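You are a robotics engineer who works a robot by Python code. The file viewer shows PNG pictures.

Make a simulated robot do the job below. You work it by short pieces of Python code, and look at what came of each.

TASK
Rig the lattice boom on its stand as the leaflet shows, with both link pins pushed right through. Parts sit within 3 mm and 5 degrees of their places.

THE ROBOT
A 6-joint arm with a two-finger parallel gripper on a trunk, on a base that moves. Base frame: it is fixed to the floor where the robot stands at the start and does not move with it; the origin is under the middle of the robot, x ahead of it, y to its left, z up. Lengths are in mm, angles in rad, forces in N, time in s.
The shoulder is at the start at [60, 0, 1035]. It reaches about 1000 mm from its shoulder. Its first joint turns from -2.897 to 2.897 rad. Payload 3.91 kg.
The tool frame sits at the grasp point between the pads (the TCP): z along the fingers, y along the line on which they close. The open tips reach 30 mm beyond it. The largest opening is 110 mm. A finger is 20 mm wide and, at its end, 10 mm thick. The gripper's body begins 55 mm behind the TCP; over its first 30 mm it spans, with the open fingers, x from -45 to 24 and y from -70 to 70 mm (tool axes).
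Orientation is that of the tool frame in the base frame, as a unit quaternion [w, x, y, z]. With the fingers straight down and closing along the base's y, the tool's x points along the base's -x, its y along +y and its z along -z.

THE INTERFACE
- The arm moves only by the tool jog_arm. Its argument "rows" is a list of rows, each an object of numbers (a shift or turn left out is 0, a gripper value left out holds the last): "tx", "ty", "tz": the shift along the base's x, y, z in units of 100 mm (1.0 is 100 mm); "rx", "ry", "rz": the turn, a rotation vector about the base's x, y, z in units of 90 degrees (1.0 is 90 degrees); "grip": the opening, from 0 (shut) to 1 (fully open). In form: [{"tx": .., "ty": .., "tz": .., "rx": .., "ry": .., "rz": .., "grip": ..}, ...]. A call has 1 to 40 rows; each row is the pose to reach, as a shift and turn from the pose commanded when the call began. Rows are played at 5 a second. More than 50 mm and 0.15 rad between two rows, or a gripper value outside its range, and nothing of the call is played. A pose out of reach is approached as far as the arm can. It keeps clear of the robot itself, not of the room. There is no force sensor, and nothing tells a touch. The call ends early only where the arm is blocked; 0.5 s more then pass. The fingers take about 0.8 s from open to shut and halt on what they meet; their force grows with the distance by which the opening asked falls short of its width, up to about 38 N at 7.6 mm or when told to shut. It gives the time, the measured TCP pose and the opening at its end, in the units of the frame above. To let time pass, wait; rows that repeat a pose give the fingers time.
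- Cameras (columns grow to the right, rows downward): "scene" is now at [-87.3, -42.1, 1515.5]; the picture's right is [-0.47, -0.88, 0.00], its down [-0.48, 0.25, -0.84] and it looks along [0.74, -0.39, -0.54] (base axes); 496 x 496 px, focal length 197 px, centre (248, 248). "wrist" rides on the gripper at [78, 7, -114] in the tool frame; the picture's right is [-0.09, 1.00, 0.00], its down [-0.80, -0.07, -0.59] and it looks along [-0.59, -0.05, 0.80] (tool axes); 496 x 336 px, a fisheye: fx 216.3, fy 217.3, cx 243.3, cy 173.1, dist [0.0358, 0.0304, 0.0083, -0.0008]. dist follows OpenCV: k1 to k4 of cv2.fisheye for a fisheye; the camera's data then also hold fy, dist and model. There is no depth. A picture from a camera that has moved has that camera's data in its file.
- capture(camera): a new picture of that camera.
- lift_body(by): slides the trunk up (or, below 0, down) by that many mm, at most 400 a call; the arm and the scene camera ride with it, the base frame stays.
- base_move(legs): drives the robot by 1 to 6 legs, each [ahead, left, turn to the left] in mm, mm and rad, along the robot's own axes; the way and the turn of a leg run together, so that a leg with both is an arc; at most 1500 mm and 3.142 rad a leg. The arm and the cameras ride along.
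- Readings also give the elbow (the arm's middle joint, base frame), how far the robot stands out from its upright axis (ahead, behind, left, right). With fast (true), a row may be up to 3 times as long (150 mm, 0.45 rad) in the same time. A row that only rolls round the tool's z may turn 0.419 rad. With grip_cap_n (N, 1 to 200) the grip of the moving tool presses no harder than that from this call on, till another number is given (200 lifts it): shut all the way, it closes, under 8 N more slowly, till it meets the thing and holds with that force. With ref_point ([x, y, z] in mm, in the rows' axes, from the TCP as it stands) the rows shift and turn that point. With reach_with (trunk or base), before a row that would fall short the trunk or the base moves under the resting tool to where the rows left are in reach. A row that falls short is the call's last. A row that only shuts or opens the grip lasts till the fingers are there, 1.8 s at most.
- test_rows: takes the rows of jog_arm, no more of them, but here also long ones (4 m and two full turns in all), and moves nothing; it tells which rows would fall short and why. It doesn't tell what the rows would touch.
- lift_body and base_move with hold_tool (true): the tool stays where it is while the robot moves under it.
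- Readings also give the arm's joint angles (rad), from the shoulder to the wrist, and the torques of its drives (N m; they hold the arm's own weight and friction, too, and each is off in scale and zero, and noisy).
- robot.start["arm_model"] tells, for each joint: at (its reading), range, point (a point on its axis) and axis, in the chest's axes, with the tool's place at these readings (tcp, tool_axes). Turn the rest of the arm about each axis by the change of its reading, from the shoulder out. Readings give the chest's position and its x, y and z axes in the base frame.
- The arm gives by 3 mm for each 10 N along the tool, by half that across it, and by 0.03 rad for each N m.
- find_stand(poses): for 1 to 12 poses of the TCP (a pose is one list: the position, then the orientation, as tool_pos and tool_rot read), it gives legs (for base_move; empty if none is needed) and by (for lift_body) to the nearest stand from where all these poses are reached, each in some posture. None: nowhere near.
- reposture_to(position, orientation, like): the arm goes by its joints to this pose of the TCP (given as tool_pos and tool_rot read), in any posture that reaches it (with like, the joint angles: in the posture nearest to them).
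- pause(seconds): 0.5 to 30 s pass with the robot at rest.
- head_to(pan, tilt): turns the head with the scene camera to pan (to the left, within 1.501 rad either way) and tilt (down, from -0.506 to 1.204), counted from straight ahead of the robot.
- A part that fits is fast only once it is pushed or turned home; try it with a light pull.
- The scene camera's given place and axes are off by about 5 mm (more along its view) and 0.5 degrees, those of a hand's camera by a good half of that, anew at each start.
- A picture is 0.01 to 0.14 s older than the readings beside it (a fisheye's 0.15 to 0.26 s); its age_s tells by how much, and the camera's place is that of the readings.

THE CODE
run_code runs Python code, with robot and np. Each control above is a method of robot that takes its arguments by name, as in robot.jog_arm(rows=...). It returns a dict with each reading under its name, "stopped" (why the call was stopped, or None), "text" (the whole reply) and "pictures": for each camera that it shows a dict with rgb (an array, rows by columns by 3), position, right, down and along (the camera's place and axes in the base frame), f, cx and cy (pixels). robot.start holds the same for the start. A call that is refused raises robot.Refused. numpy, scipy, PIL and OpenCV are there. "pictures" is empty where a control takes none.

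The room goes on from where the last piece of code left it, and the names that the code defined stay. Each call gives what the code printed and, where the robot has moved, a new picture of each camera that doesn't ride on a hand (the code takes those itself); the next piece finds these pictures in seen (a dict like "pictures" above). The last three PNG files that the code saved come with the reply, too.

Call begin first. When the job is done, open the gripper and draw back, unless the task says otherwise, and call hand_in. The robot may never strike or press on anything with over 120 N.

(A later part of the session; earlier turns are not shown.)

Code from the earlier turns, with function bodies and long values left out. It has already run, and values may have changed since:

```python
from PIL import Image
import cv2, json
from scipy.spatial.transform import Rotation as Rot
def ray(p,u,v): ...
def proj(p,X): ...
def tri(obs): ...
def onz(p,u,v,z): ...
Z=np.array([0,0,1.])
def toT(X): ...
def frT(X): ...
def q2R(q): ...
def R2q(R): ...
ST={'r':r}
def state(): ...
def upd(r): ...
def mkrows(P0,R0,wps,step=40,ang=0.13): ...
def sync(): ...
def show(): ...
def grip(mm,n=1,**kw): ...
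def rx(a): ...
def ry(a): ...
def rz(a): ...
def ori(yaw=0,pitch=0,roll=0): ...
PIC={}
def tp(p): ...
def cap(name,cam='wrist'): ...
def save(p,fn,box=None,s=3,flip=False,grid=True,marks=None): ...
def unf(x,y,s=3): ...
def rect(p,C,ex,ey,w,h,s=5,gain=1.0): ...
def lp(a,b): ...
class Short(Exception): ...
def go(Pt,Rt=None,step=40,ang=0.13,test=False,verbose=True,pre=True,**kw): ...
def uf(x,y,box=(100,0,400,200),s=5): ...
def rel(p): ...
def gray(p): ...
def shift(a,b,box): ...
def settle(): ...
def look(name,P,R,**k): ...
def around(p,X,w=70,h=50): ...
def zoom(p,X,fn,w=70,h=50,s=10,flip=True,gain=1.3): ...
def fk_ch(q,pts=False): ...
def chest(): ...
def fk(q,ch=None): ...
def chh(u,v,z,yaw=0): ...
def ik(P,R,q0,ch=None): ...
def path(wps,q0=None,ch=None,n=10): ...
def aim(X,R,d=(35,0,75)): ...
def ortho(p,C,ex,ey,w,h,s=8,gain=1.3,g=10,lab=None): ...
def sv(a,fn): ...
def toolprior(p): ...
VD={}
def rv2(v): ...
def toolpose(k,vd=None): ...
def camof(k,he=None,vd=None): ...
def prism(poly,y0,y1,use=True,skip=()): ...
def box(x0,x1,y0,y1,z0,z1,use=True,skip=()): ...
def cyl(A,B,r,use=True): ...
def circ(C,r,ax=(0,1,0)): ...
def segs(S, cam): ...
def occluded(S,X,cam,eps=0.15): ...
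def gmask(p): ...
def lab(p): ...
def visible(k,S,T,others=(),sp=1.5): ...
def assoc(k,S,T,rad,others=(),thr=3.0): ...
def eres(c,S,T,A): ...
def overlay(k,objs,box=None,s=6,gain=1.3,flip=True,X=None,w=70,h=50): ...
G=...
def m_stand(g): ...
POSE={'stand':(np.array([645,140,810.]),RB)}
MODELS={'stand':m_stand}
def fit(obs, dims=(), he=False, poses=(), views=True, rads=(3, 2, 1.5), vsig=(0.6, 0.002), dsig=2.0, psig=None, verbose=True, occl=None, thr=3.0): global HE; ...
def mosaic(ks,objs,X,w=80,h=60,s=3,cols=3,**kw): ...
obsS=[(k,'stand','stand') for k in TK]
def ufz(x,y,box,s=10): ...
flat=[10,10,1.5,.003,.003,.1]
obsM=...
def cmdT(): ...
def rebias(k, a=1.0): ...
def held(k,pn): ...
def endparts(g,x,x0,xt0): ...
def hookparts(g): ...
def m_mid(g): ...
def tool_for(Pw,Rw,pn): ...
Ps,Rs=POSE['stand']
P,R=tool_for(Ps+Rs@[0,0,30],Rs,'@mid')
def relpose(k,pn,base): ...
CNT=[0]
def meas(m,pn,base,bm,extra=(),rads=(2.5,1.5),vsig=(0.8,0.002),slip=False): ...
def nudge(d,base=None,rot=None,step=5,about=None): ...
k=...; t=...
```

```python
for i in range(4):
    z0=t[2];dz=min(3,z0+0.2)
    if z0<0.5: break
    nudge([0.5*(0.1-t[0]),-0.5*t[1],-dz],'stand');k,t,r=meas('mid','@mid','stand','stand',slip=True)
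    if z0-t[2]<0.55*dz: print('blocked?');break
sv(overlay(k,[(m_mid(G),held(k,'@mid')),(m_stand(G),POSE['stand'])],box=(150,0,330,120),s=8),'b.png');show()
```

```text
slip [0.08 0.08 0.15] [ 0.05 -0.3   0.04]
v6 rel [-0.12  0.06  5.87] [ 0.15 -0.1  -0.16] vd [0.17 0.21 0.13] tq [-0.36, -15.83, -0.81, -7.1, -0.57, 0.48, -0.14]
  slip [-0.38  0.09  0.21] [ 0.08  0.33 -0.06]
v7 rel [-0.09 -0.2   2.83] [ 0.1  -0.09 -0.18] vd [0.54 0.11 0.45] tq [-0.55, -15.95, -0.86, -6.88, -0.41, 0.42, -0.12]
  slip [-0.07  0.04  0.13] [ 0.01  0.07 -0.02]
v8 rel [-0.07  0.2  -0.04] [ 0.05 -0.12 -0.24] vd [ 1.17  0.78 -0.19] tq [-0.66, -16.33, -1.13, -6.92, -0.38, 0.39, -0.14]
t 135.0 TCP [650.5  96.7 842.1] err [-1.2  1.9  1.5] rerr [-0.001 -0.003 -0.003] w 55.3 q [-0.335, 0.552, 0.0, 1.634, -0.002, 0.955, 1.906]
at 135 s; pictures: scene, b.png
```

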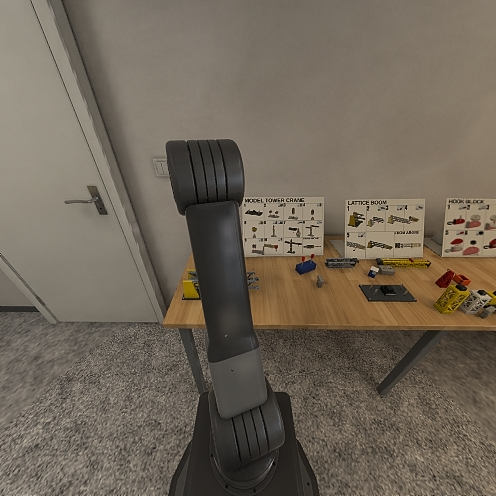

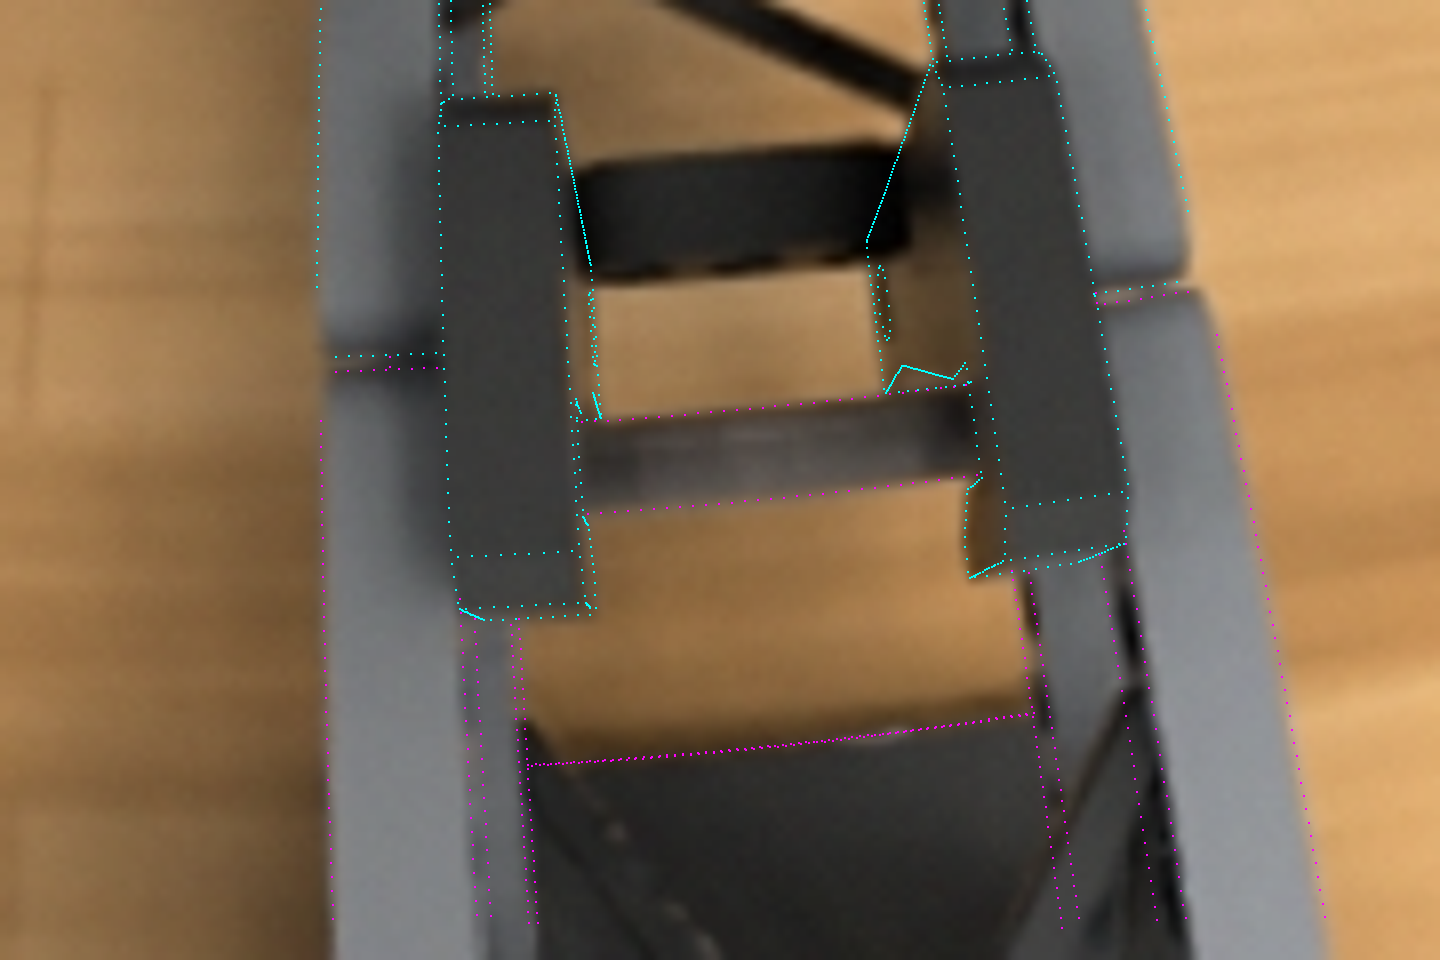

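```python
nudge([0.2,-0.1,-0.3],'stand')
grip(62);settle();cap('r0');grip(85)
POSE['midA']=POSE['stand']
P,R=cmdT()
look('r1',P+[0,0,60],R,step=15)
look('r2',[670,60,920],ori(-20,-5))
look('r3',[620,60,900],ori(0,30))
def relb(a,b):
    Pa,Ra=POSE[a];Pb,Rb=POSE[b];return (Rb.T@(Pa-Pb)).round(2),Rot.from_matrix(Rb.T@Ra).as_rotvec(degrees=True).round(2)
grip(110)
fit([(k,m,pn) for k in['r1','r2','r3'] for m,pn in[('stand','stand'),('mid','midA')]],poses=['midA'],rads=(4,3,2,1.5));print(relb('midA','stand'))
sv(np.vstack([overlay(k,[(m_mid(G),POSE['midA']),(m_stand(G),POSE['stand'])],box=(70,10,420,150),s=4) for k in['r2','r3']]),'b.png')
```

```text
t 136.0 TCP [651.8  97.2 839.7] err [ 0.2  2.6 -0.6] rerr [ 0.002  0.002 -0.004] w 62.3 q [-0.333, 0.552, 0.0, 1.635, 0.003, 0.953, 1.902]
t 137.3 TCP [651.6  96.6 840.1] err [-0.   2.  -0.2] rerr [ 0.001  0.001 -0.004] w 85.1 q [-0.332, 0.552, 0.0, 1.635, 0.003, 0.955, 1.902]
t 138.6 TCP [650.8  96.5 900.5] err [-0.8  1.9  0.2] rerr [-0.001  0.002 -0.003] w 85.1 q [-0.332, 0.461, 0.0, 1.564, 0.003, 1.115, 1.902]
t 141.6 TCP [669.6  60.9 919.5] err [-0.4  0.9 -0.5] rerr [ 0.001  0.003 -0.002] w 85.1 q [-0.227, 0.497, 0.0, 1.442, 0.052, 1.276, 0.565]
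t 144.3 TCP [620.5  60.4 899.8] err [ 0.5  0.4 -0.2] rerr [ 0.002  0.001 -0.005] w 85.1 q [-0.346, 0.241, 0.0, 2.054, -0.471, 0.386, 0.754]
t 145.6 TCP [620.6  60.6 899.5] err [ 0.6  0.6 -0.5] rerr [ 0.002  0.001 -0.005] w 110.0 q [-0.346, 0.243, 0.0, 2.054, -0.473, 0.386, 0.756]
n 3178 med|e| 0.15 inl 0.90
midA [650.72 140.46 812.33] [ 0.3  -0.18  0.32] sd [0.16 0.14 0.17] [0.17 0.12 0.09]
(array([-0.2 ,  0.16, -0.18]), array([ 0.13,  0.33, -0.03]))
at 146 s; pictures: scene, b.png
```

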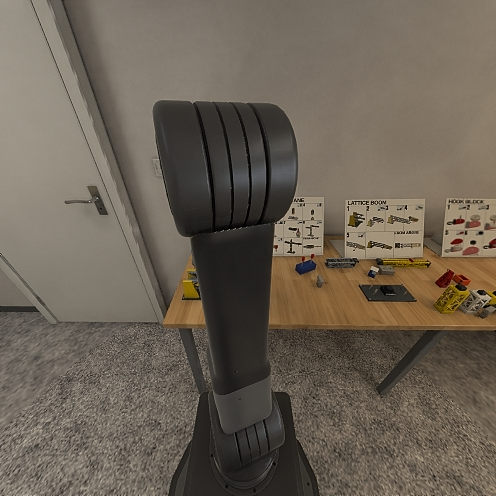

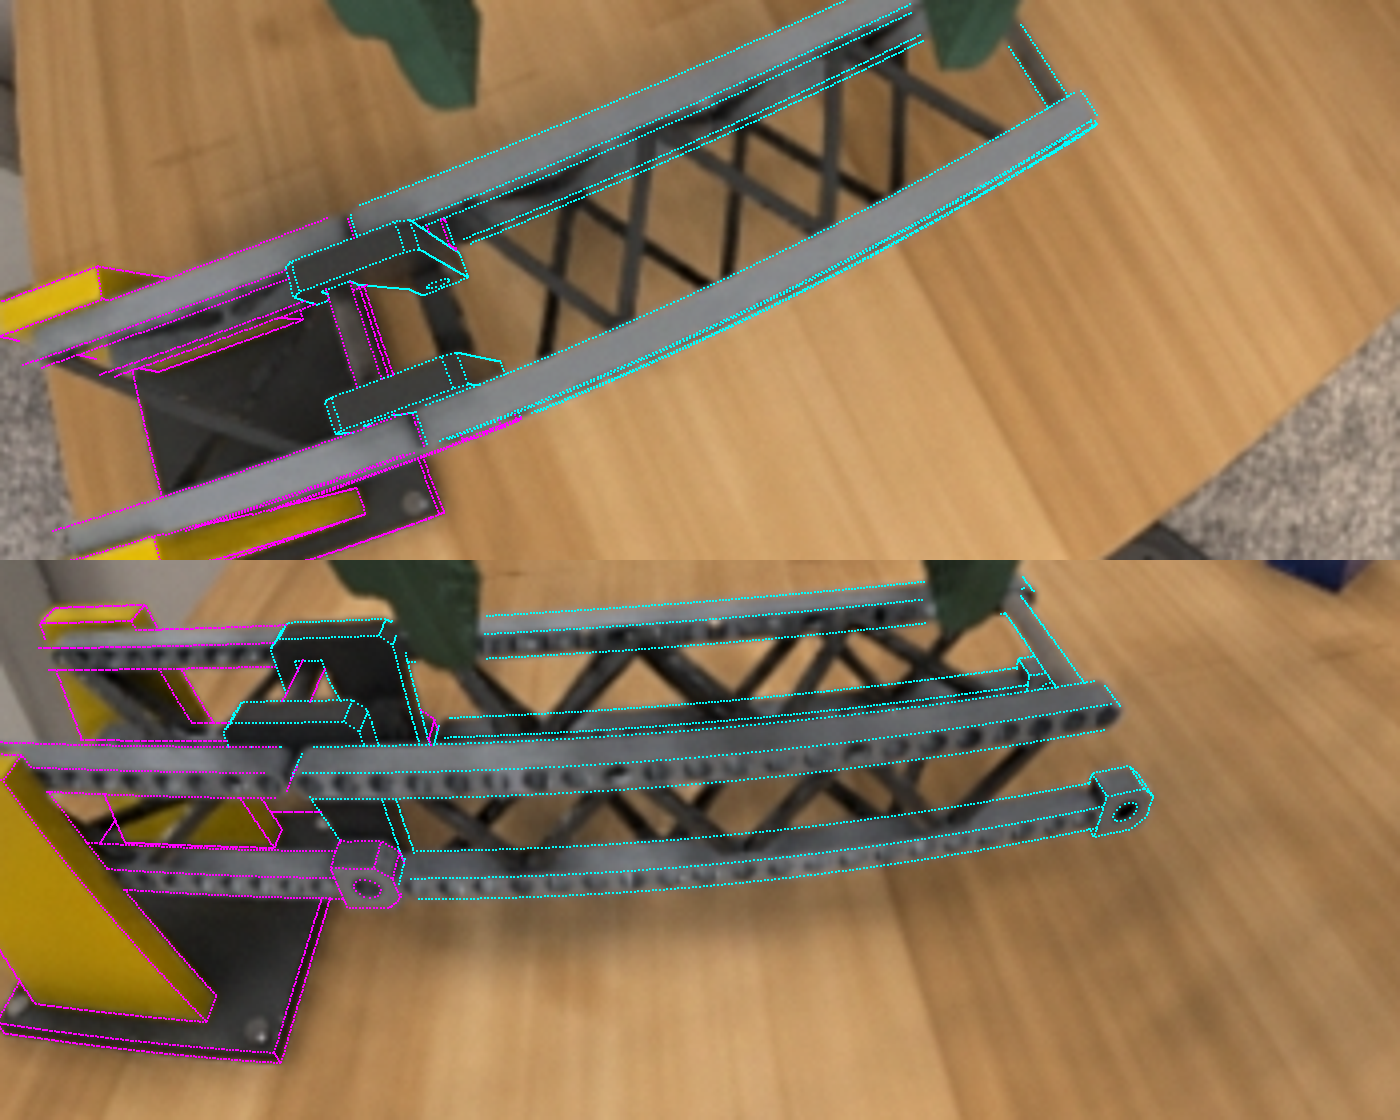

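```python
go([660,-50,950],ori(0,15))
Xp=np.array([795,-268,815.])
ims=[]
for n,R in [('p0',ori(0,35)),('p1',ori(35,25)),('p2',ori(-45,25)),('p3',ori(-70,0)),('p4',ori(0,-5))]:
    P=aim(Xp,R,(35,0,75));P[2]=max(P[2],890)
    try: p=look(n,P,R)
    except Short as e: print(n,e);continue
    c=camof(n);b=around(c,Xp,60,50);ims.append(np.array(Image.fromarray(np.clip(c['rgb']*1.3,0,255).astype(np.uint8)).crop(b).resize((480,400),Image.BICUBIC).rotate(180)));print(n,b)
while len(ims)%3: ims.append(ims[0]*0)
sv(np.vstack([np.hstack(ims[i:i+3]) for i in range(0,len(ims),3)]),'a.png')
```

```text
t 147.6 TCP [659.5 -50.  952.2] err [-0.5 -0.   2.2] rerr [ 0.005 -0.001  0.001] w 110.0 q [-0.012, 0.305, 0.0, 1.641, 0.0, 0.932, 0.017]
t 150.2 TCP [ 781.8 -266.6  896.3] err [ 1.1  1.4 -0.2] rerr [0.002 0.003 0.003] w 110.0 q [0.433, 0.66, 0.0, 1.3, 0.403, 0.653, -0.684]
p0 (179, 29, 299, 129)
t 152.2 TCP [ 794.5 -267.   899.4] err [-0.5  1.   1.6] rerr [0.004 0.007 0.007] w 110.0 q [0.468, 0.798, 0.0, 0.993, 0.415, 1.171, -1.203]
p1 (178, 28, 298, 128)
t 155.8 TCP [ 793.  -267.   897.3] err [-2.   1.  -0.5] rerr [-0.002 -0.    -0.004] w 110.0 q [0.279, 0.721, 0.0, 1.265, -0.297, 0.791, 0.684]
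p2 (180, 30, 300, 130)
t 157.8 TCP [ 806.6 -301.   890.3] err [-0.4 -0.1  0.3] rerr [0.004 0.005 0.001] w 110.0 q [0.384, 0.949, 0.0, 0.754, 0.002, 1.442, 0.843]
p3 (181, 29, 301, 129)
t 160.7 TCP [ 835.5 -267.2  890.5] err [-0.9  0.8  0.5] rerr [ 0.002 -0.003  0.001] w 110.0 q [0.316, 1.028, 0.0, 0.609, -0.024, 1.587, -0.311]
p4 (179, 30, 299, 130)
at 161 s; pictures: scene, a.png
```

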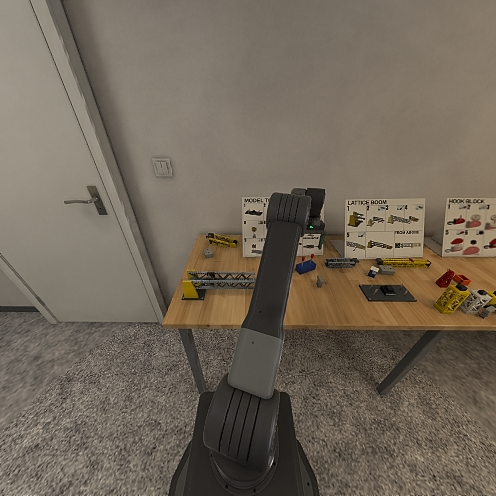

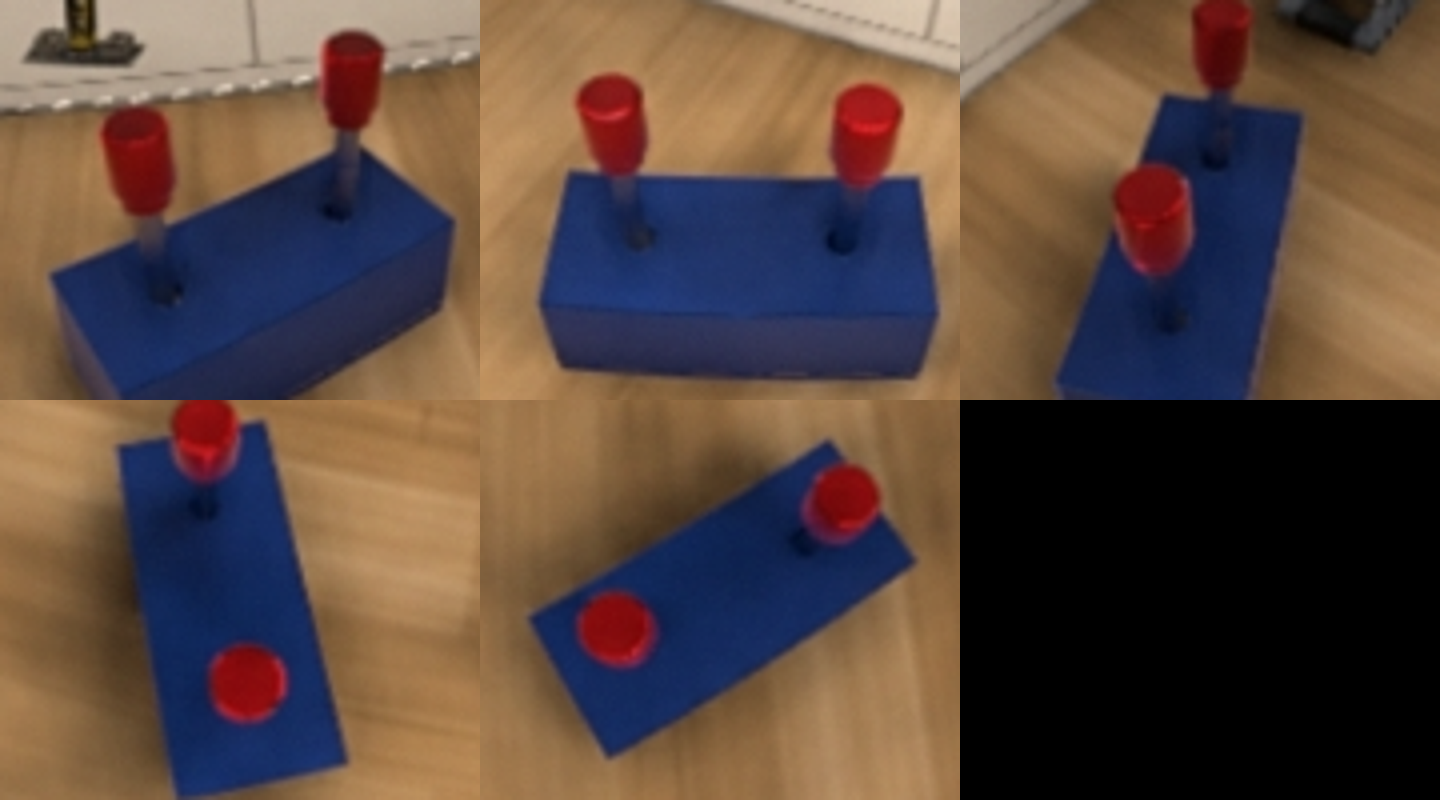

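```python
B={'p0':(179,29,299,129),'p1':(178,28,298,128),'p2':(180,30,300,130),'p3':(181,29,301,129),'p4':(179,30,299,130)}
def T4(d):
    o=[]
    for k,(x,y) in d.items(): o.append((camof(k),*ufz(x%480,y%400,B[k],4)))
    return tri(o)
res={}
for n,d in dict(top1={'p0':(133,126),'p1':(609,97),'p2':(1151,192),'p3':(247,684),'p4':(614,627)},top2={'p0':(353,47),'p1':(869,108),'p3':(205,422),'p4':(849,494)},
    h1={'p0':(168,294),'p1':(641,238),'p2':(1172,319)},h2={'p0':(338,209),'p1':(841,240),'p2':(1214,158),'p3':(203,507),'p4':(803,542)},
    c1={'p0':(51,274),'p1':(568,172),'p3':(177,800-1),'p4':(530,618)},c2={'p0':(455,221),'p1':(938,312),'p2':(1304,113),'p3':(265,421),'p4':(916,561)}).items():
    res[n],e=T4(d);print(n,res[n],e)
sv(np.hstack([ortho(camof('p0'),res[n]-[0,0,25],[0,-1,0],-Z,40,70,14,gain=1.5,g=5) for n in['top1','top2']]),'a.png')
```

```text
top1 [ 787.937 -247.463  843.16 ] [[0.4, 0.1], [0.2, 0.3], [0.2, -0.5], [-0.3, 0.2], [-0.8, 0.3]]
top2 [ 809.556 -294.925  842.918] [[0.2, 0.1], [-0.3, -0.0], [0.0, -0.4], [-0.3, -0.1]]
h1 [ 788.198 -250.365  794.022] [[0.2, 0.3], [-0.0, -0.4], [0.0, 0.0]]
h2 [ 810.062 -292.129  794.716] [[0.7, 0.2], [-0.1, 0.0], [-0.1, -0.4], [-0.2, -0.4], [-1.0, 0.4]]
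c1 [ 796.261 -222.817  793.585] [[0.6, 0.2], [-0.3, -0.1], [-0.4, -0.5], [-0.6, 0.3]]
c2 [ 801.268 -319.635  794.285] [[0.6, 0.4], [-0.1, -0.4], [0.1, -0.2], [0.0, -0.1], [-0.6, -0.1]]
at 161 s; pictures: a.png
```

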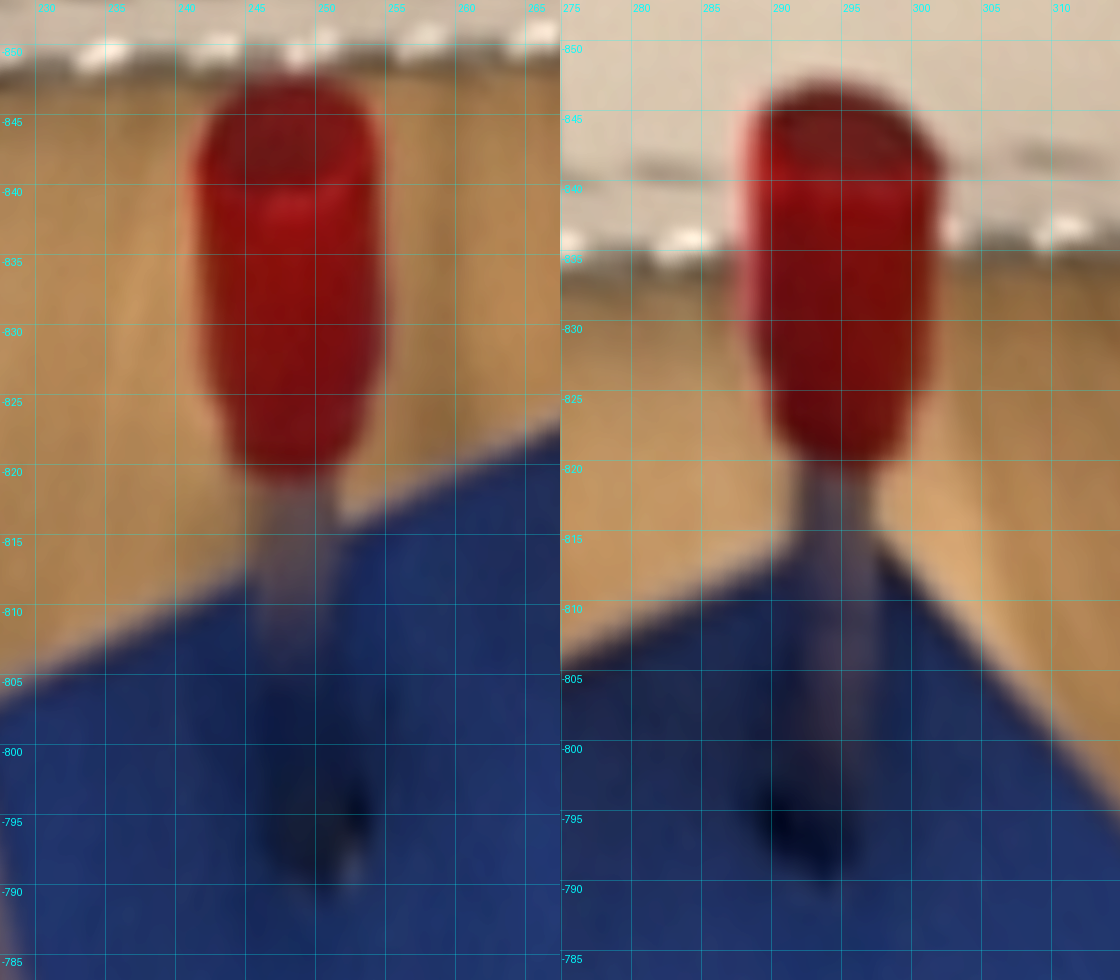

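```python
_segs=segs
def segs(S,cam):
    E=[_segs(S,cam)]
    for s in S:
        if s[0]=='k':
            A,B,r0,r1=s[1:5];L=np.linalg.norm(B-A);d=(B-A)/L;w=cam-A;h=w@d;w=w-h*d;D=np.linalg.norm(w);w/=D;n=np.cross(d,w)
            c=np.clip((r0+(r1-r0)*h/L)/D,-.99,.99);sn=np.sqrt(1-c*c)
            E.append(np.array([(A+r0*(c*w+sg*sn*n),B+r1*(c*w+sg*sn*n)) for sg in(1,-1)]))
    return np.concatenate(E)
def cone(A,B,r0,r1): return ('k',np.array(A,float),np.array(B,float),r0,r1)
G.update(pr=2.75,pR=6.7,pR0=5.,pl=21.,pt=6.,pR2=5.9,pL=60.,ptl=3.,ptr=1.5)
def m_pinhead(g,L=22):
    return [cyl((0,0,-g['pl']+1),(0,0,-g['pt']),g['pR']),cyl((0,0,-g['pt']),(0,0,0),g['pR0'],False),cone((0,0,-g['pt']),(0,0,0),g['pR'],g['pR0']),
            circ((0,0,-g['pl']),g['pR2'],(0,0,1)),cyl((0,0,-g['pl']),(0,0,-g['pl']+1.2),g['pR2']-.1,False),circ((0,0,0),g['pR0'],(0,0,1)),cyl((0,0,0),(0,0,L),g['pr'])]
def m_pin(g):
    return m_pinhead(g,g['pL']-g['ptl'])+[cone((0,0,g['pL']-g['ptl']),(0,0,g['pL']),g['pr'],g['ptr']),cyl((0,0,g['pL']-g['ptl']),(0,0,g['pL']),g['ptr'],False),circ((0,0,g['pL']),g['ptr'],(0,0,1))]
MODELS['pinhead']=m_pinhead;MODELS['pin']=m_pin
def frameZ(d):
    d=np.array(d,float)/np.linalg.norm(d);x=np.array([-1.,0,0]) if abs(d[0])<.8 else np.array([0,0,1.]);x=x-(x@d)*d;x/=np.linalg.norm(x);return np.stack([x,np.cross(d,x),d],1)
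for i in'12':
    d=res['h'+i]-res['top'+i];d=d/np.linalg.norm(d)+[0,0,-1];d/=np.linalg.norm(d);POSE['pin'+i]=(res['top'+i]+21*d,frameZ(d))
PK=['p0','p1','p2','p3','p4'];pps=[3,3,3,.05,.05,1e-4]
fit([(k,'pinhead','pin'+i) for k in PK for i in'12'],dims=['pr','pR','pR0','pt','pR2','pl'],poses=['pin1','pin2'],rads=(2,2,1.5,1.5),psig={'pin1':pps,'pin2':pps},dsig=1)
for i in'12': print(POSE['pin'+i][0],POSE['pin'+i][1][:,2])
sv(mosaic(PK,[(m_pinhead(G),POSE['pin1']),(m_pinhead(G),POSE['pin2'])],Xp,60,50,4),'a.png')
RI=ori(0,75,180)
for ch in[chh(28,8,1035),chh(28,-60,1035),chh(-30,-60,1035),chh(28,-60,1100),chh(148,-100,1100)]:
    print(ch[0]);q,ok=ik(np.array([640,0,980.]),ori(0,15),[0,.5,0,1.4,0,1,0],ch);print(q,ok)
    path([([600,100,980],ori(0,25,-90)),([540,140,950],ori(0,50,-170)),([520,140,820],RI),([588,140,820],RI)],q,ch)
```

```text
n 478 med|e| 0.17 inl 0.90
{'pr': 2.95, 'pR': 6.56, 'pR0': 4.73, 'pt': 6.13, 'pR2': 6.75, 'pl': 19.64}
pin1 [ 788.18 -248.    822.92] [126.23 126.27  -0.23] sd [0.45 0.34 0.79] [0.68 0.93 0.01]
pin2 [ 809.7  -294.33  823.14] [126.91 126.85   2.51] sd [0.46 0.36 0.77] [0.69 0.77 0.01]
[ 788.176 -247.998  822.924] [ 0.016 -0.02  -1.   ]
[ 809.696 -294.331  823.139] [ 0.027  0.013 -1.   ]
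[  28.    8. 1035.]
[-0.116  0.64   0.     1.495 -0.045  0.748  0.145] True
[600. 100. 980.] [-0.35  0.55  0.    1.75 -0.35  0.45 -0.93] True min|q6| 0.45 maxstep 0.12
[540. 140. 950.] [-0.24  0.59  0.    2.14 -2.74  0.48 -0.03] True min|q6| 0.27 maxstep 0.37
[520. 140. 820.] [-0.28  1.27  0.    2.16 -2.87  1.59  0.08] False min|q6| 0.59 maxstep 0.12
[588. 140. 820.] [-0.22  1.22  0.    1.99 -2.93  1.38  0.02] False min|q6| 1.38 maxstep 0.02
[  28.  -60. 1035.]
[-0.25   0.647  0.     1.492 -0.094  0.752  0.311] True
[600. 100. 980.] [-0.49  0.59  0.    1.71 -0.43  0.5  -0.74] True min|q6| 0.50 maxstep 0.11
[540. 140. 950.] [-0.46  0.63  0.    2.09 -2.38  0.52 -0.2 ] True min|q6| 0.38 maxstep 0.24
[520. 140. 820.] [-0.52  1.24  0.    2.09 -2.64  1.48  0.09] True min|q6| 0.61 maxstep 0.10
[588. 140. 820.] [-0.42  1.21  0.    1.94 -2.72  1.32  0.  ] True min|q6| 1.32 maxstep 0.02
[ -30.  -60. 1035.]
[-0.224  0.755  0.     1.293 -0.078  0.841  0.269] True
[600. 100. 980.] [-0.44  0.68  0.    1.52 -0.34  0.57 -0.88] True min|q6| 0.57 maxstep 0.13
[540. 140. 950.] [-0.4   0.69  0.    1.95 -2.37  0.44 -0.28] True min|q6| 0.36 maxstep 0.26
[520. 140. 820.] [-0.43  1.22  0.    1.96 -2.71  1.34  0.01] True min|q6| 0.52 maxstep 0.10
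[588. 140. 820.] [-0.36  1.21  0.    1.79 -2.76  1.18 -0.05] True min|q6| 1.18 maxstep 0.02
[  28.  -60. 1100.]
[-0.25   0.754  0.     1.541 -0.115  0.596  0.337] True
[600. 100. 980.] [-0.47  0.71  0.    1.78 -0.66  0.32 -0.5 ] True min|q6| 0.32 maxstep 0.09
[540. 140. 950.] [-0.44  0.81  0.    2.08 -2.57  0.65 -0.01] True min|q6| 0.28 maxstep 0.33
[520. 140. 820.] [-0.52  1.42  0.    1.99 -2.64  1.54  0.13] True min|q6| 0.74 maxstep 0.10
[588. 140. 820.] [-0.42  1.38  0.    1.85 -2.73  1.39  0.04] True min|q6| 1.39 maxstep 0.02
[ 148. -100. 1100.]
[-0.42   0.59   0.     1.906 -0.263  0.419  0.649] True
[600. 100. 980.] [-0.64  0.59  0.    2.1  -1.23  0.27  0.24] True min|q6| 0.27 maxstep 0.11
[540. 140. 950.] [-0.79  0.78  0.    2.28 -2.29  0.82  0.1 ] True min|q6| 0.30 maxstep 0.21
[520. 140. 820.] [-0.98  1.46  0.    2.14 -2.21  1.58  0.38] True min|q6| 0.91 maxstep 0.09
[588. 140. 820.] [-0.76  1.42  0.    2.04 -2.41  1.55  0.22] True min|q6| 1.55 maxstep 0.03
at 161 s; pictures: a.png
```

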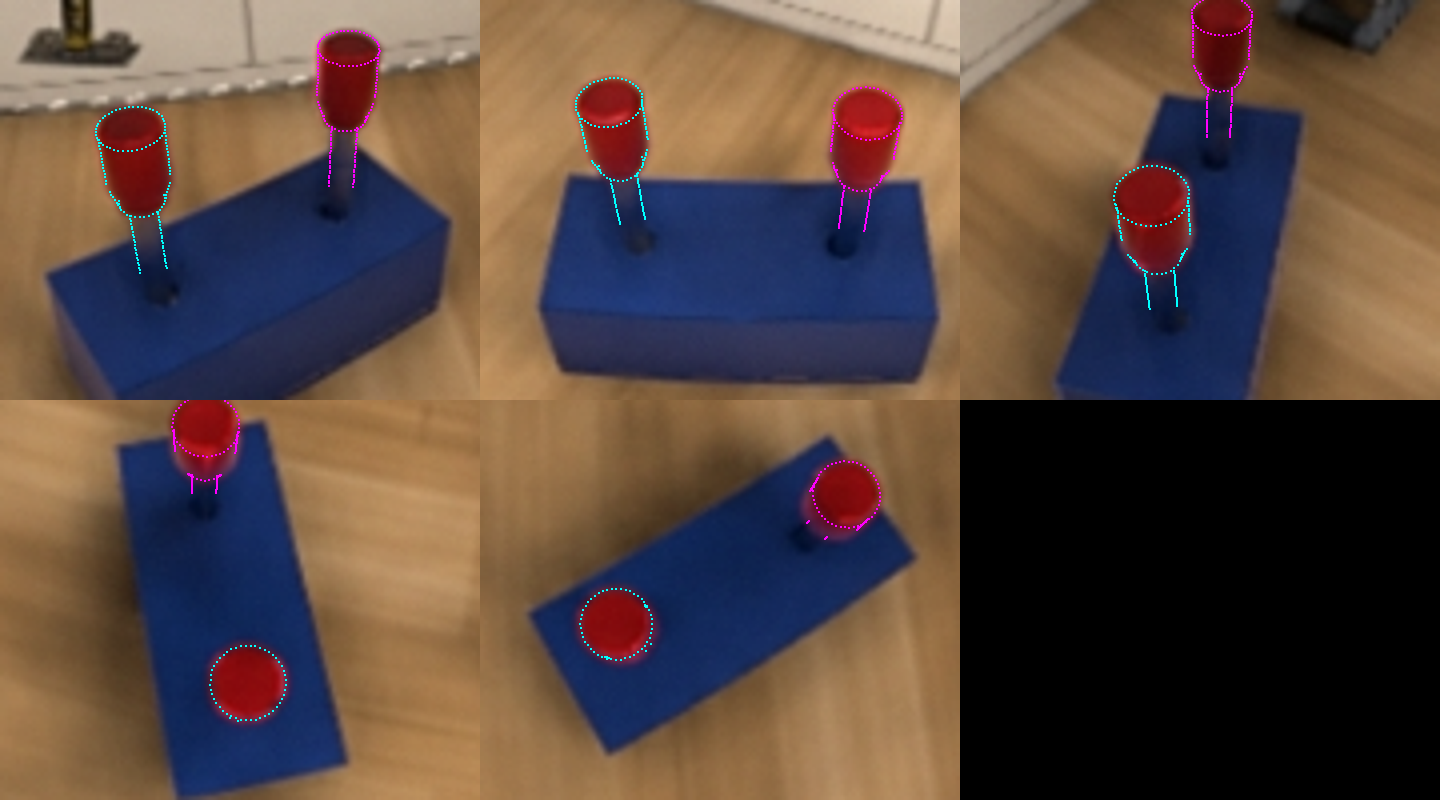

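```python
for ch in[chh(28,-80,903),chh(-20,-80,903),chh(-20,-80,950)]:
    print(ch[0]);q,ok=ik(np.array([640,0,980.]),ori(0,15),[0,.5,0,1.4,0,1,0],ch);print(q,ok)
    path([([600,100,980],ori(0,25,-90)),([540,140,950],ori(0,50,-170)),([520,140,820],RI),([588,140,820],RI)],q,ch)
go([760,-248,930],ori(0,15))
r=upd(robot.base_move(legs=[[0,-90,0]],hold_tool=True));sync();show();print(chest()[0])
grip(36)
AL=15
def pin_grasp(pn):
    Pp,Rp=POSE[pn];d=Rp[:,2];R=ori(0,AL)
    d0=np.array([0,0,-1.]);ax=np.cross(d0,d);R=rv2(ax)@R
    return Pp-6*d-R@[2,0,29],R,d
P,R,d=pin_grasp('pin1');print(P,d)
p=look('pg0',P-35*d,R)
fit([('pg0','pinhead','pin1'),('pg0','pinhead','pin2')],rads=(2,1.5));print(VD['pg0'],toolpose('pg0')[0],cmdT()[0])
sv(overlay('pg0',[(m_pinhead(G),POSE['pin1']),(m_pinhead(G),POSE['pin2'])],box=(130,50,350,190),s=6),'a.png')
```

```text
[ 28. -80. 903.]
[-0.289  0.5    0.     1.305 -0.084  1.087  0.318] True
[600. 100. 980.] [-0.54  0.42  0.    1.49 -0.29  0.87 -0.89] True min|q6| 0.87 maxstep 0.13
[540. 140. 950.] [-0.65  0.35  0.    2.   -1.5   0.49 -1.01] True min|q6| 0.49 maxstep 0.17
[520. 140. 820.] [-0.59  0.83  0.    2.18 -2.53  1.2  -0.08] True min|q6| 0.49 maxstep 0.22
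[588. 140. 820.] [-0.48  0.85  0.    2.02 -2.61  1.07 -0.14] True min|q6| 1.07 maxstep 0.02
[-20. -80. 903.]
[-0.264  0.605  0.     1.142 -0.075  1.143  0.286] True
[600. 100. 980.] [-0.49  0.52  0.    1.35 -0.26  0.9  -0.96] True min|q6| 0.90 maxstep 0.13
[540. 140. 950.] [-0.59  0.43  0.    1.89 -1.48  0.44 -1.1 ] True min|q6| 0.44 maxstep 0.18
[520. 140. 820.] [-0.51  0.84  0.    2.07 -2.59  1.11 -0.13] True min|q6| 0.44 maxstep 0.24
[588. 140. 820.] [-0.42  0.88  0.    1.9  -2.64  0.98 -0.18] True min|q6| 0.98 maxstep 0.02
[-20. -80. 950.]
[-0.264  0.644  0.     1.219 -0.079  1.028  0.296] True
[600. 100. 980.] [-0.49  0.56  0.    1.42 -0.28  0.78 -0.92] True min|q6| 0.78 maxstep 0.13
[540. 140. 950.] [-0.53  0.51  0.    1.93 -1.81  0.41 -0.78] True min|q6| 0.41 maxstep 0.21
[520. 140. 820.] [-0.5   0.98  0.    2.04 -2.62  1.2  -0.06] True min|q6| 0.45 maxstep 0.21
[588. 140. 820.] [-0.42  1.    0.    1.87 -2.67  1.06 -0.13] True min|q6| 1.06 maxstep 0.02
t 162.3 TCP [ 760.7 -247.6  929.8] err [ 0.7  0.4 -0.2] rerr [0.006 0.006 0.001] w 110.0 q [0.361, 0.658, 0.0, 1.164, 0.105, 1.08, -0.394]
t 164.7 TCP [ 759.6 -247.5  930.2] err [0. 0. 0.] rerr [0. 0. 0.] w 110.0 q [0.201, 0.583, 0.0, 1.293, 0.061, 1.014, -0.222]
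[145.842 -83.037 902.9  ]
t 167.4 TCP [ 758.3 -248.7  931.2] err [-1.3 -1.1  1. ] rerr [0.003 0.003 0.002] w 37.6 q [0.202, 0.583, 0.0, 1.29, 0.066, 1.021, -0.223]
[ 782.047 -247.316  857.352] [ 0.016 -0.02  -1.   ]
t 168.7 TCP [ 780.9 -245.2  892.6] err [-0.6  1.4  0.3] rerr [0.003 0.003 0.002] w 36.0 q [0.185, 0.658, 0.0, 1.293, 0.038, 0.915, -0.202]
n 100 med|e| 0.20 inl 0.93
[-0.022 -0.62   0.101 -0.     0.    -0.   ] [ 781.389 -246.289  892.663] [ 781.483 -246.622  892.341]
at 169 s; pictures: scene, a.png
```

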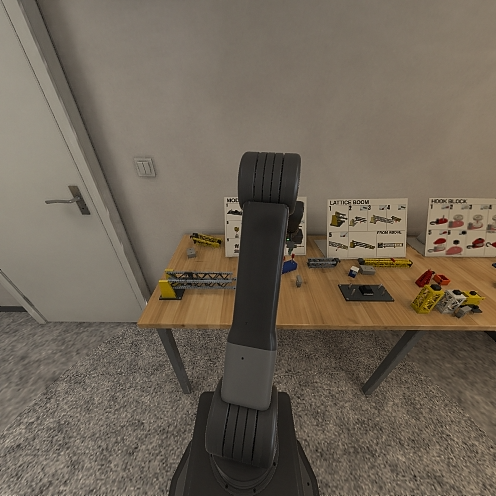

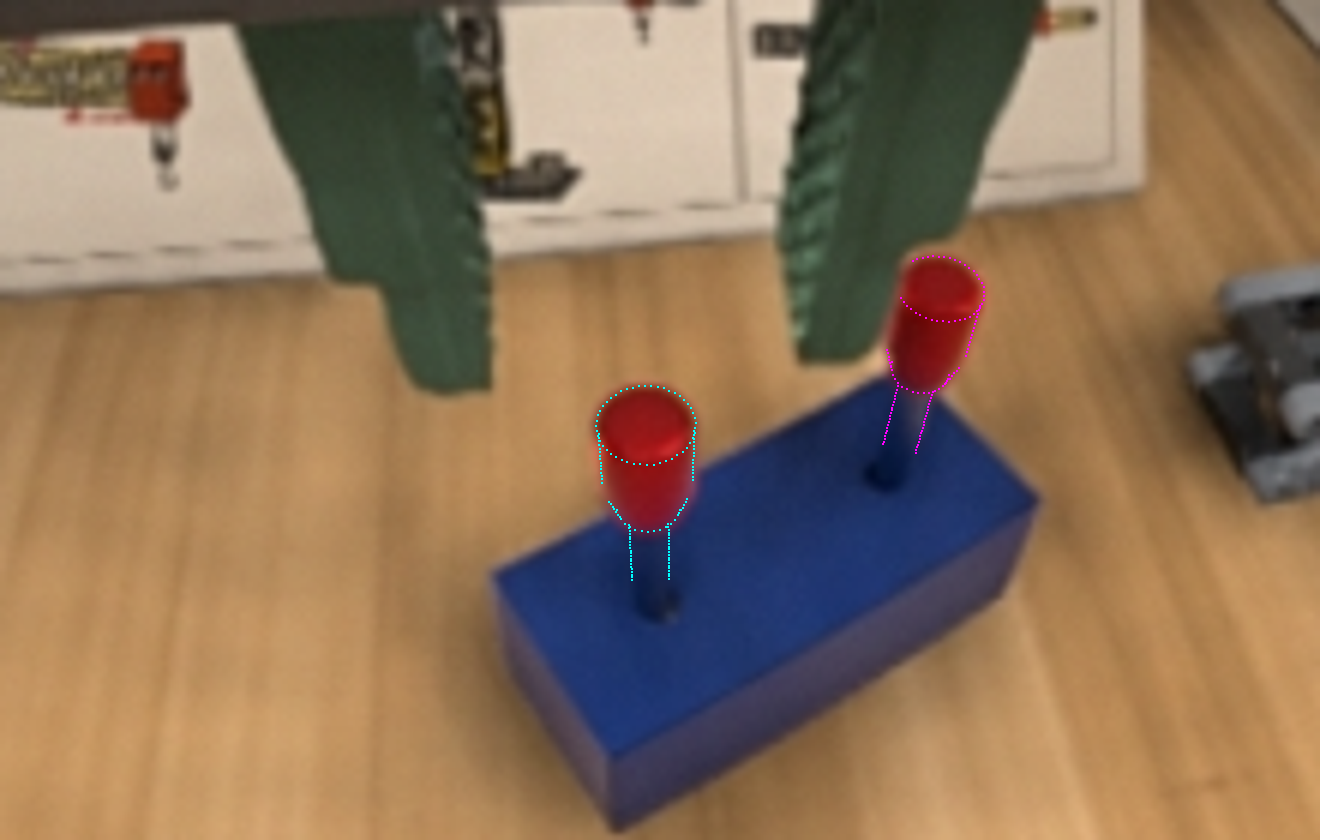

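```python
p=look('pg1',P,R,step=12)
fit([('pg1','pinhead','pin1'),('pg1','pinhead','pin2')],rads=(2,1.5));Pt,Rt=toolpose('pg1');print(Pt,Rt.T@(POSE['pin1'][0]-6*d-Pt))
def m_fing(g,w=36): return [box(-10,10,w/2,w/2+10,-20,30),box(-10,10,-w/2,-w/2-10,-20,30)]
c=camof('pg1')
mk=proj(c,np.array([Pt+Rt@[x,y,z] for x in(-10,10) for y in(-18,18) for z in(0,10,20,30)]))
save(c,'a.png',box=(170,70,320,190),s=8,flip=True,marks=mk)
```

```text
t 170.2 TCP [ 782.5 -247.2  857.4] err [0.4 0.1 0. ] rerr [ 0.003  0.003 -0.   ] w 36.0 q [0.187, 0.703, 0.0, 1.328, 0.042, 0.836, -0.208]
n 88 med|e| 0.17 inl 0.86
[ 782.219 -247.629  857.341] [ 2.103  0.233 28.941]
at 171 s; pictures: scene, a.png
```

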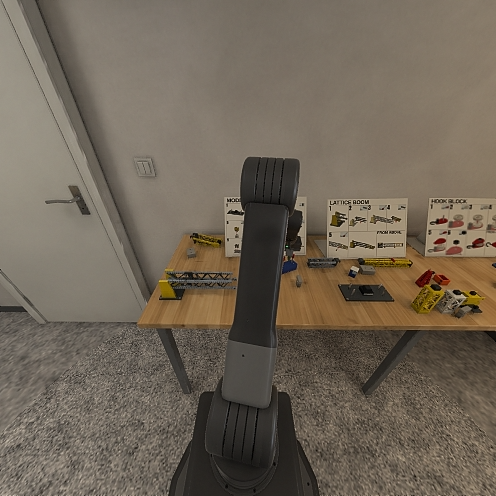

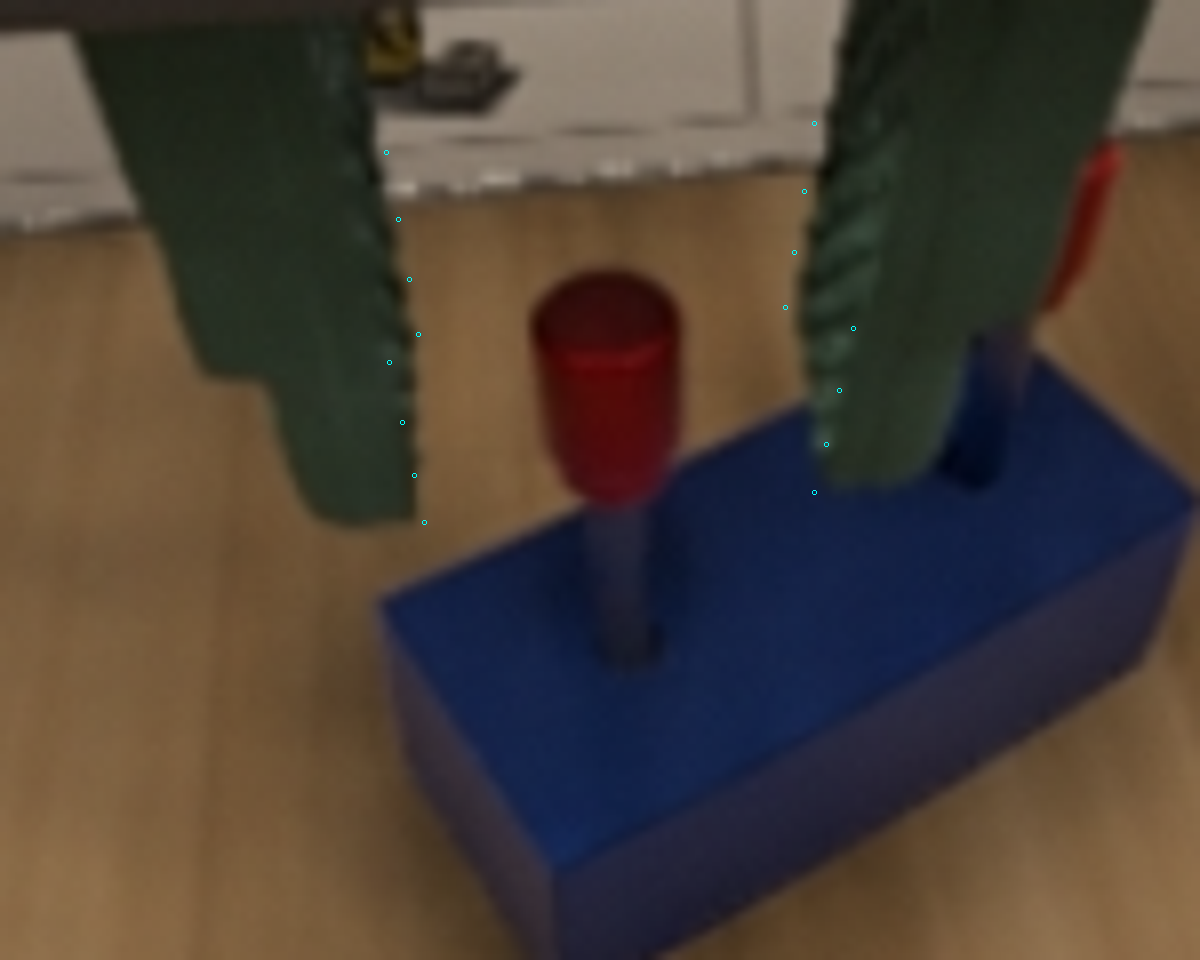

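```python
grip(18);grip(0,grip_cap_n=35);settle();cap('pg2')
Pt,Rt=toolpose('pg1');POSE['@pin']=(Rt.T@(POSE['pin1'][0]-Pt),Rt.T@POSE['pin1'][1]);POSE['@pin0']=POSE['@pin']
look('pg3',P-15*d,R,step=5)
look('pg4',P-60*d,R,step=8)
ims=[np.array(Image.fromarray(np.clip(PIC[k]['rgb']*1.4,0,255).astype(np.uint8)).crop((205,50,285,170)).resize((480,720),Image.BICUBIC).rotate(180)) for k in['pg2','pg3','pg4']]
sv(np.hstack(ims),'a.png');print(POSE['@pin'])
```

```text
t 171.6 TCP [ 781.  -248.2  859.1] err [-1.  -0.9  1.7] rerr [ 0.004 -0.001  0.   ] w 17.9 q [0.188, 0.702, 0.0, 1.33, 0.045, 0.833, -0.209]
t 172.2 TCP [ 780.9 -248.6  859.2] err [-1.2 -1.2  1.8] rerr [ 0.004 -0.001  0.   ] w 12.4 q [0.188, 0.702, 0.0, 1.33, 0.045, 0.834, -0.211]
t 173.8 TCP [ 781.4 -246.9  873. ] err [-0.4  0.2  0.7] rerr [ 0.004 -0.001  0.   ] w 12.4 q [0.187, 0.681, 0.0, 1.316, 0.044, 0.867, -0.206]
t 175.9 TCP [ 780.3 -245.8  917.6] err [-0.8  0.4  0.3] rerr [ 0.004 -0.001  0.   ] w 12.4 q [0.185, 0.628, 0.0, 1.267, 0.04, 0.97, -0.201]
(array([ 3.645,  0.217, 34.74 ]), array([[ 0.966, -0.   ,  0.257],
       [ 0.001,  1.   , -0.003],
       [-0.257,  0.003,  0.966]]))
at 176 s; pictures: scene, a.png
```

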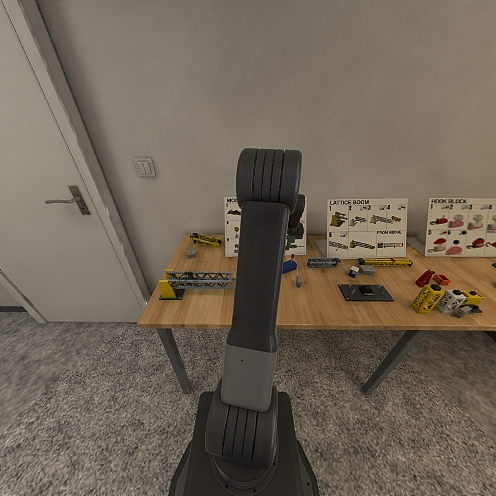

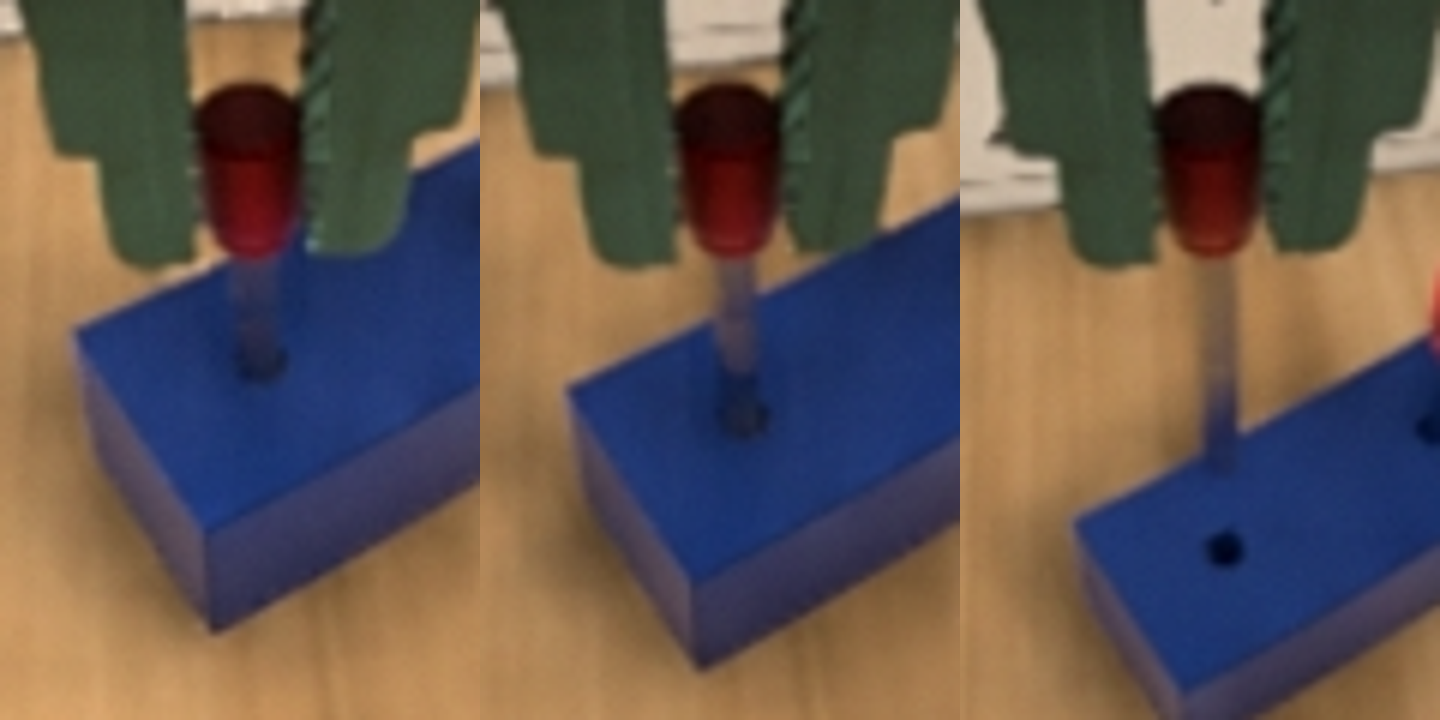

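```python
look('pq0',[750,-200,960],ori(0,50))
look('pq1',[700,-150,1000],ori(0,20))
G['pL']=60.
ims=[]
for k in['pq0','pq1']:
    Ph,Rh=held(k,'@pin');c=camof(k)
    ims.append(ortho(c,Ph+Rh@[0,0,22],Rh[:,1],Rh[:,2],30,100,10,gain=1.4,g=5,lab=(0,22)))
    ims.append(cv2.resize(np.clip(c['rgb'][70:150,230:260]*1.4,0,255).astype(np.uint8)[::-1,::-1],(375,1000),interpolation=cv2.INTER_CUBIC))
sv(np.hstack(ims),'a.png')
```

```text
t 177.9 TCP [ 750.  -199.9  960.2] err [0.  0.1 0.2] rerr [-0.003 -0.001 -0.001] w 12.4 q [0.152, 0.374, 0.0, 1.656, 0.422, 0.267, -0.504]
t 180.5 TCP [ 699.7 -149.  1000.8] err [-0.3  1.   0.8] rerr [-0.003  0.002 -0.003] w 12.4 q [0.01, 0.312, 0.0, 1.496, -0.003, 0.986, -0.002]
at 181 s; pictures: scene, a.png
```

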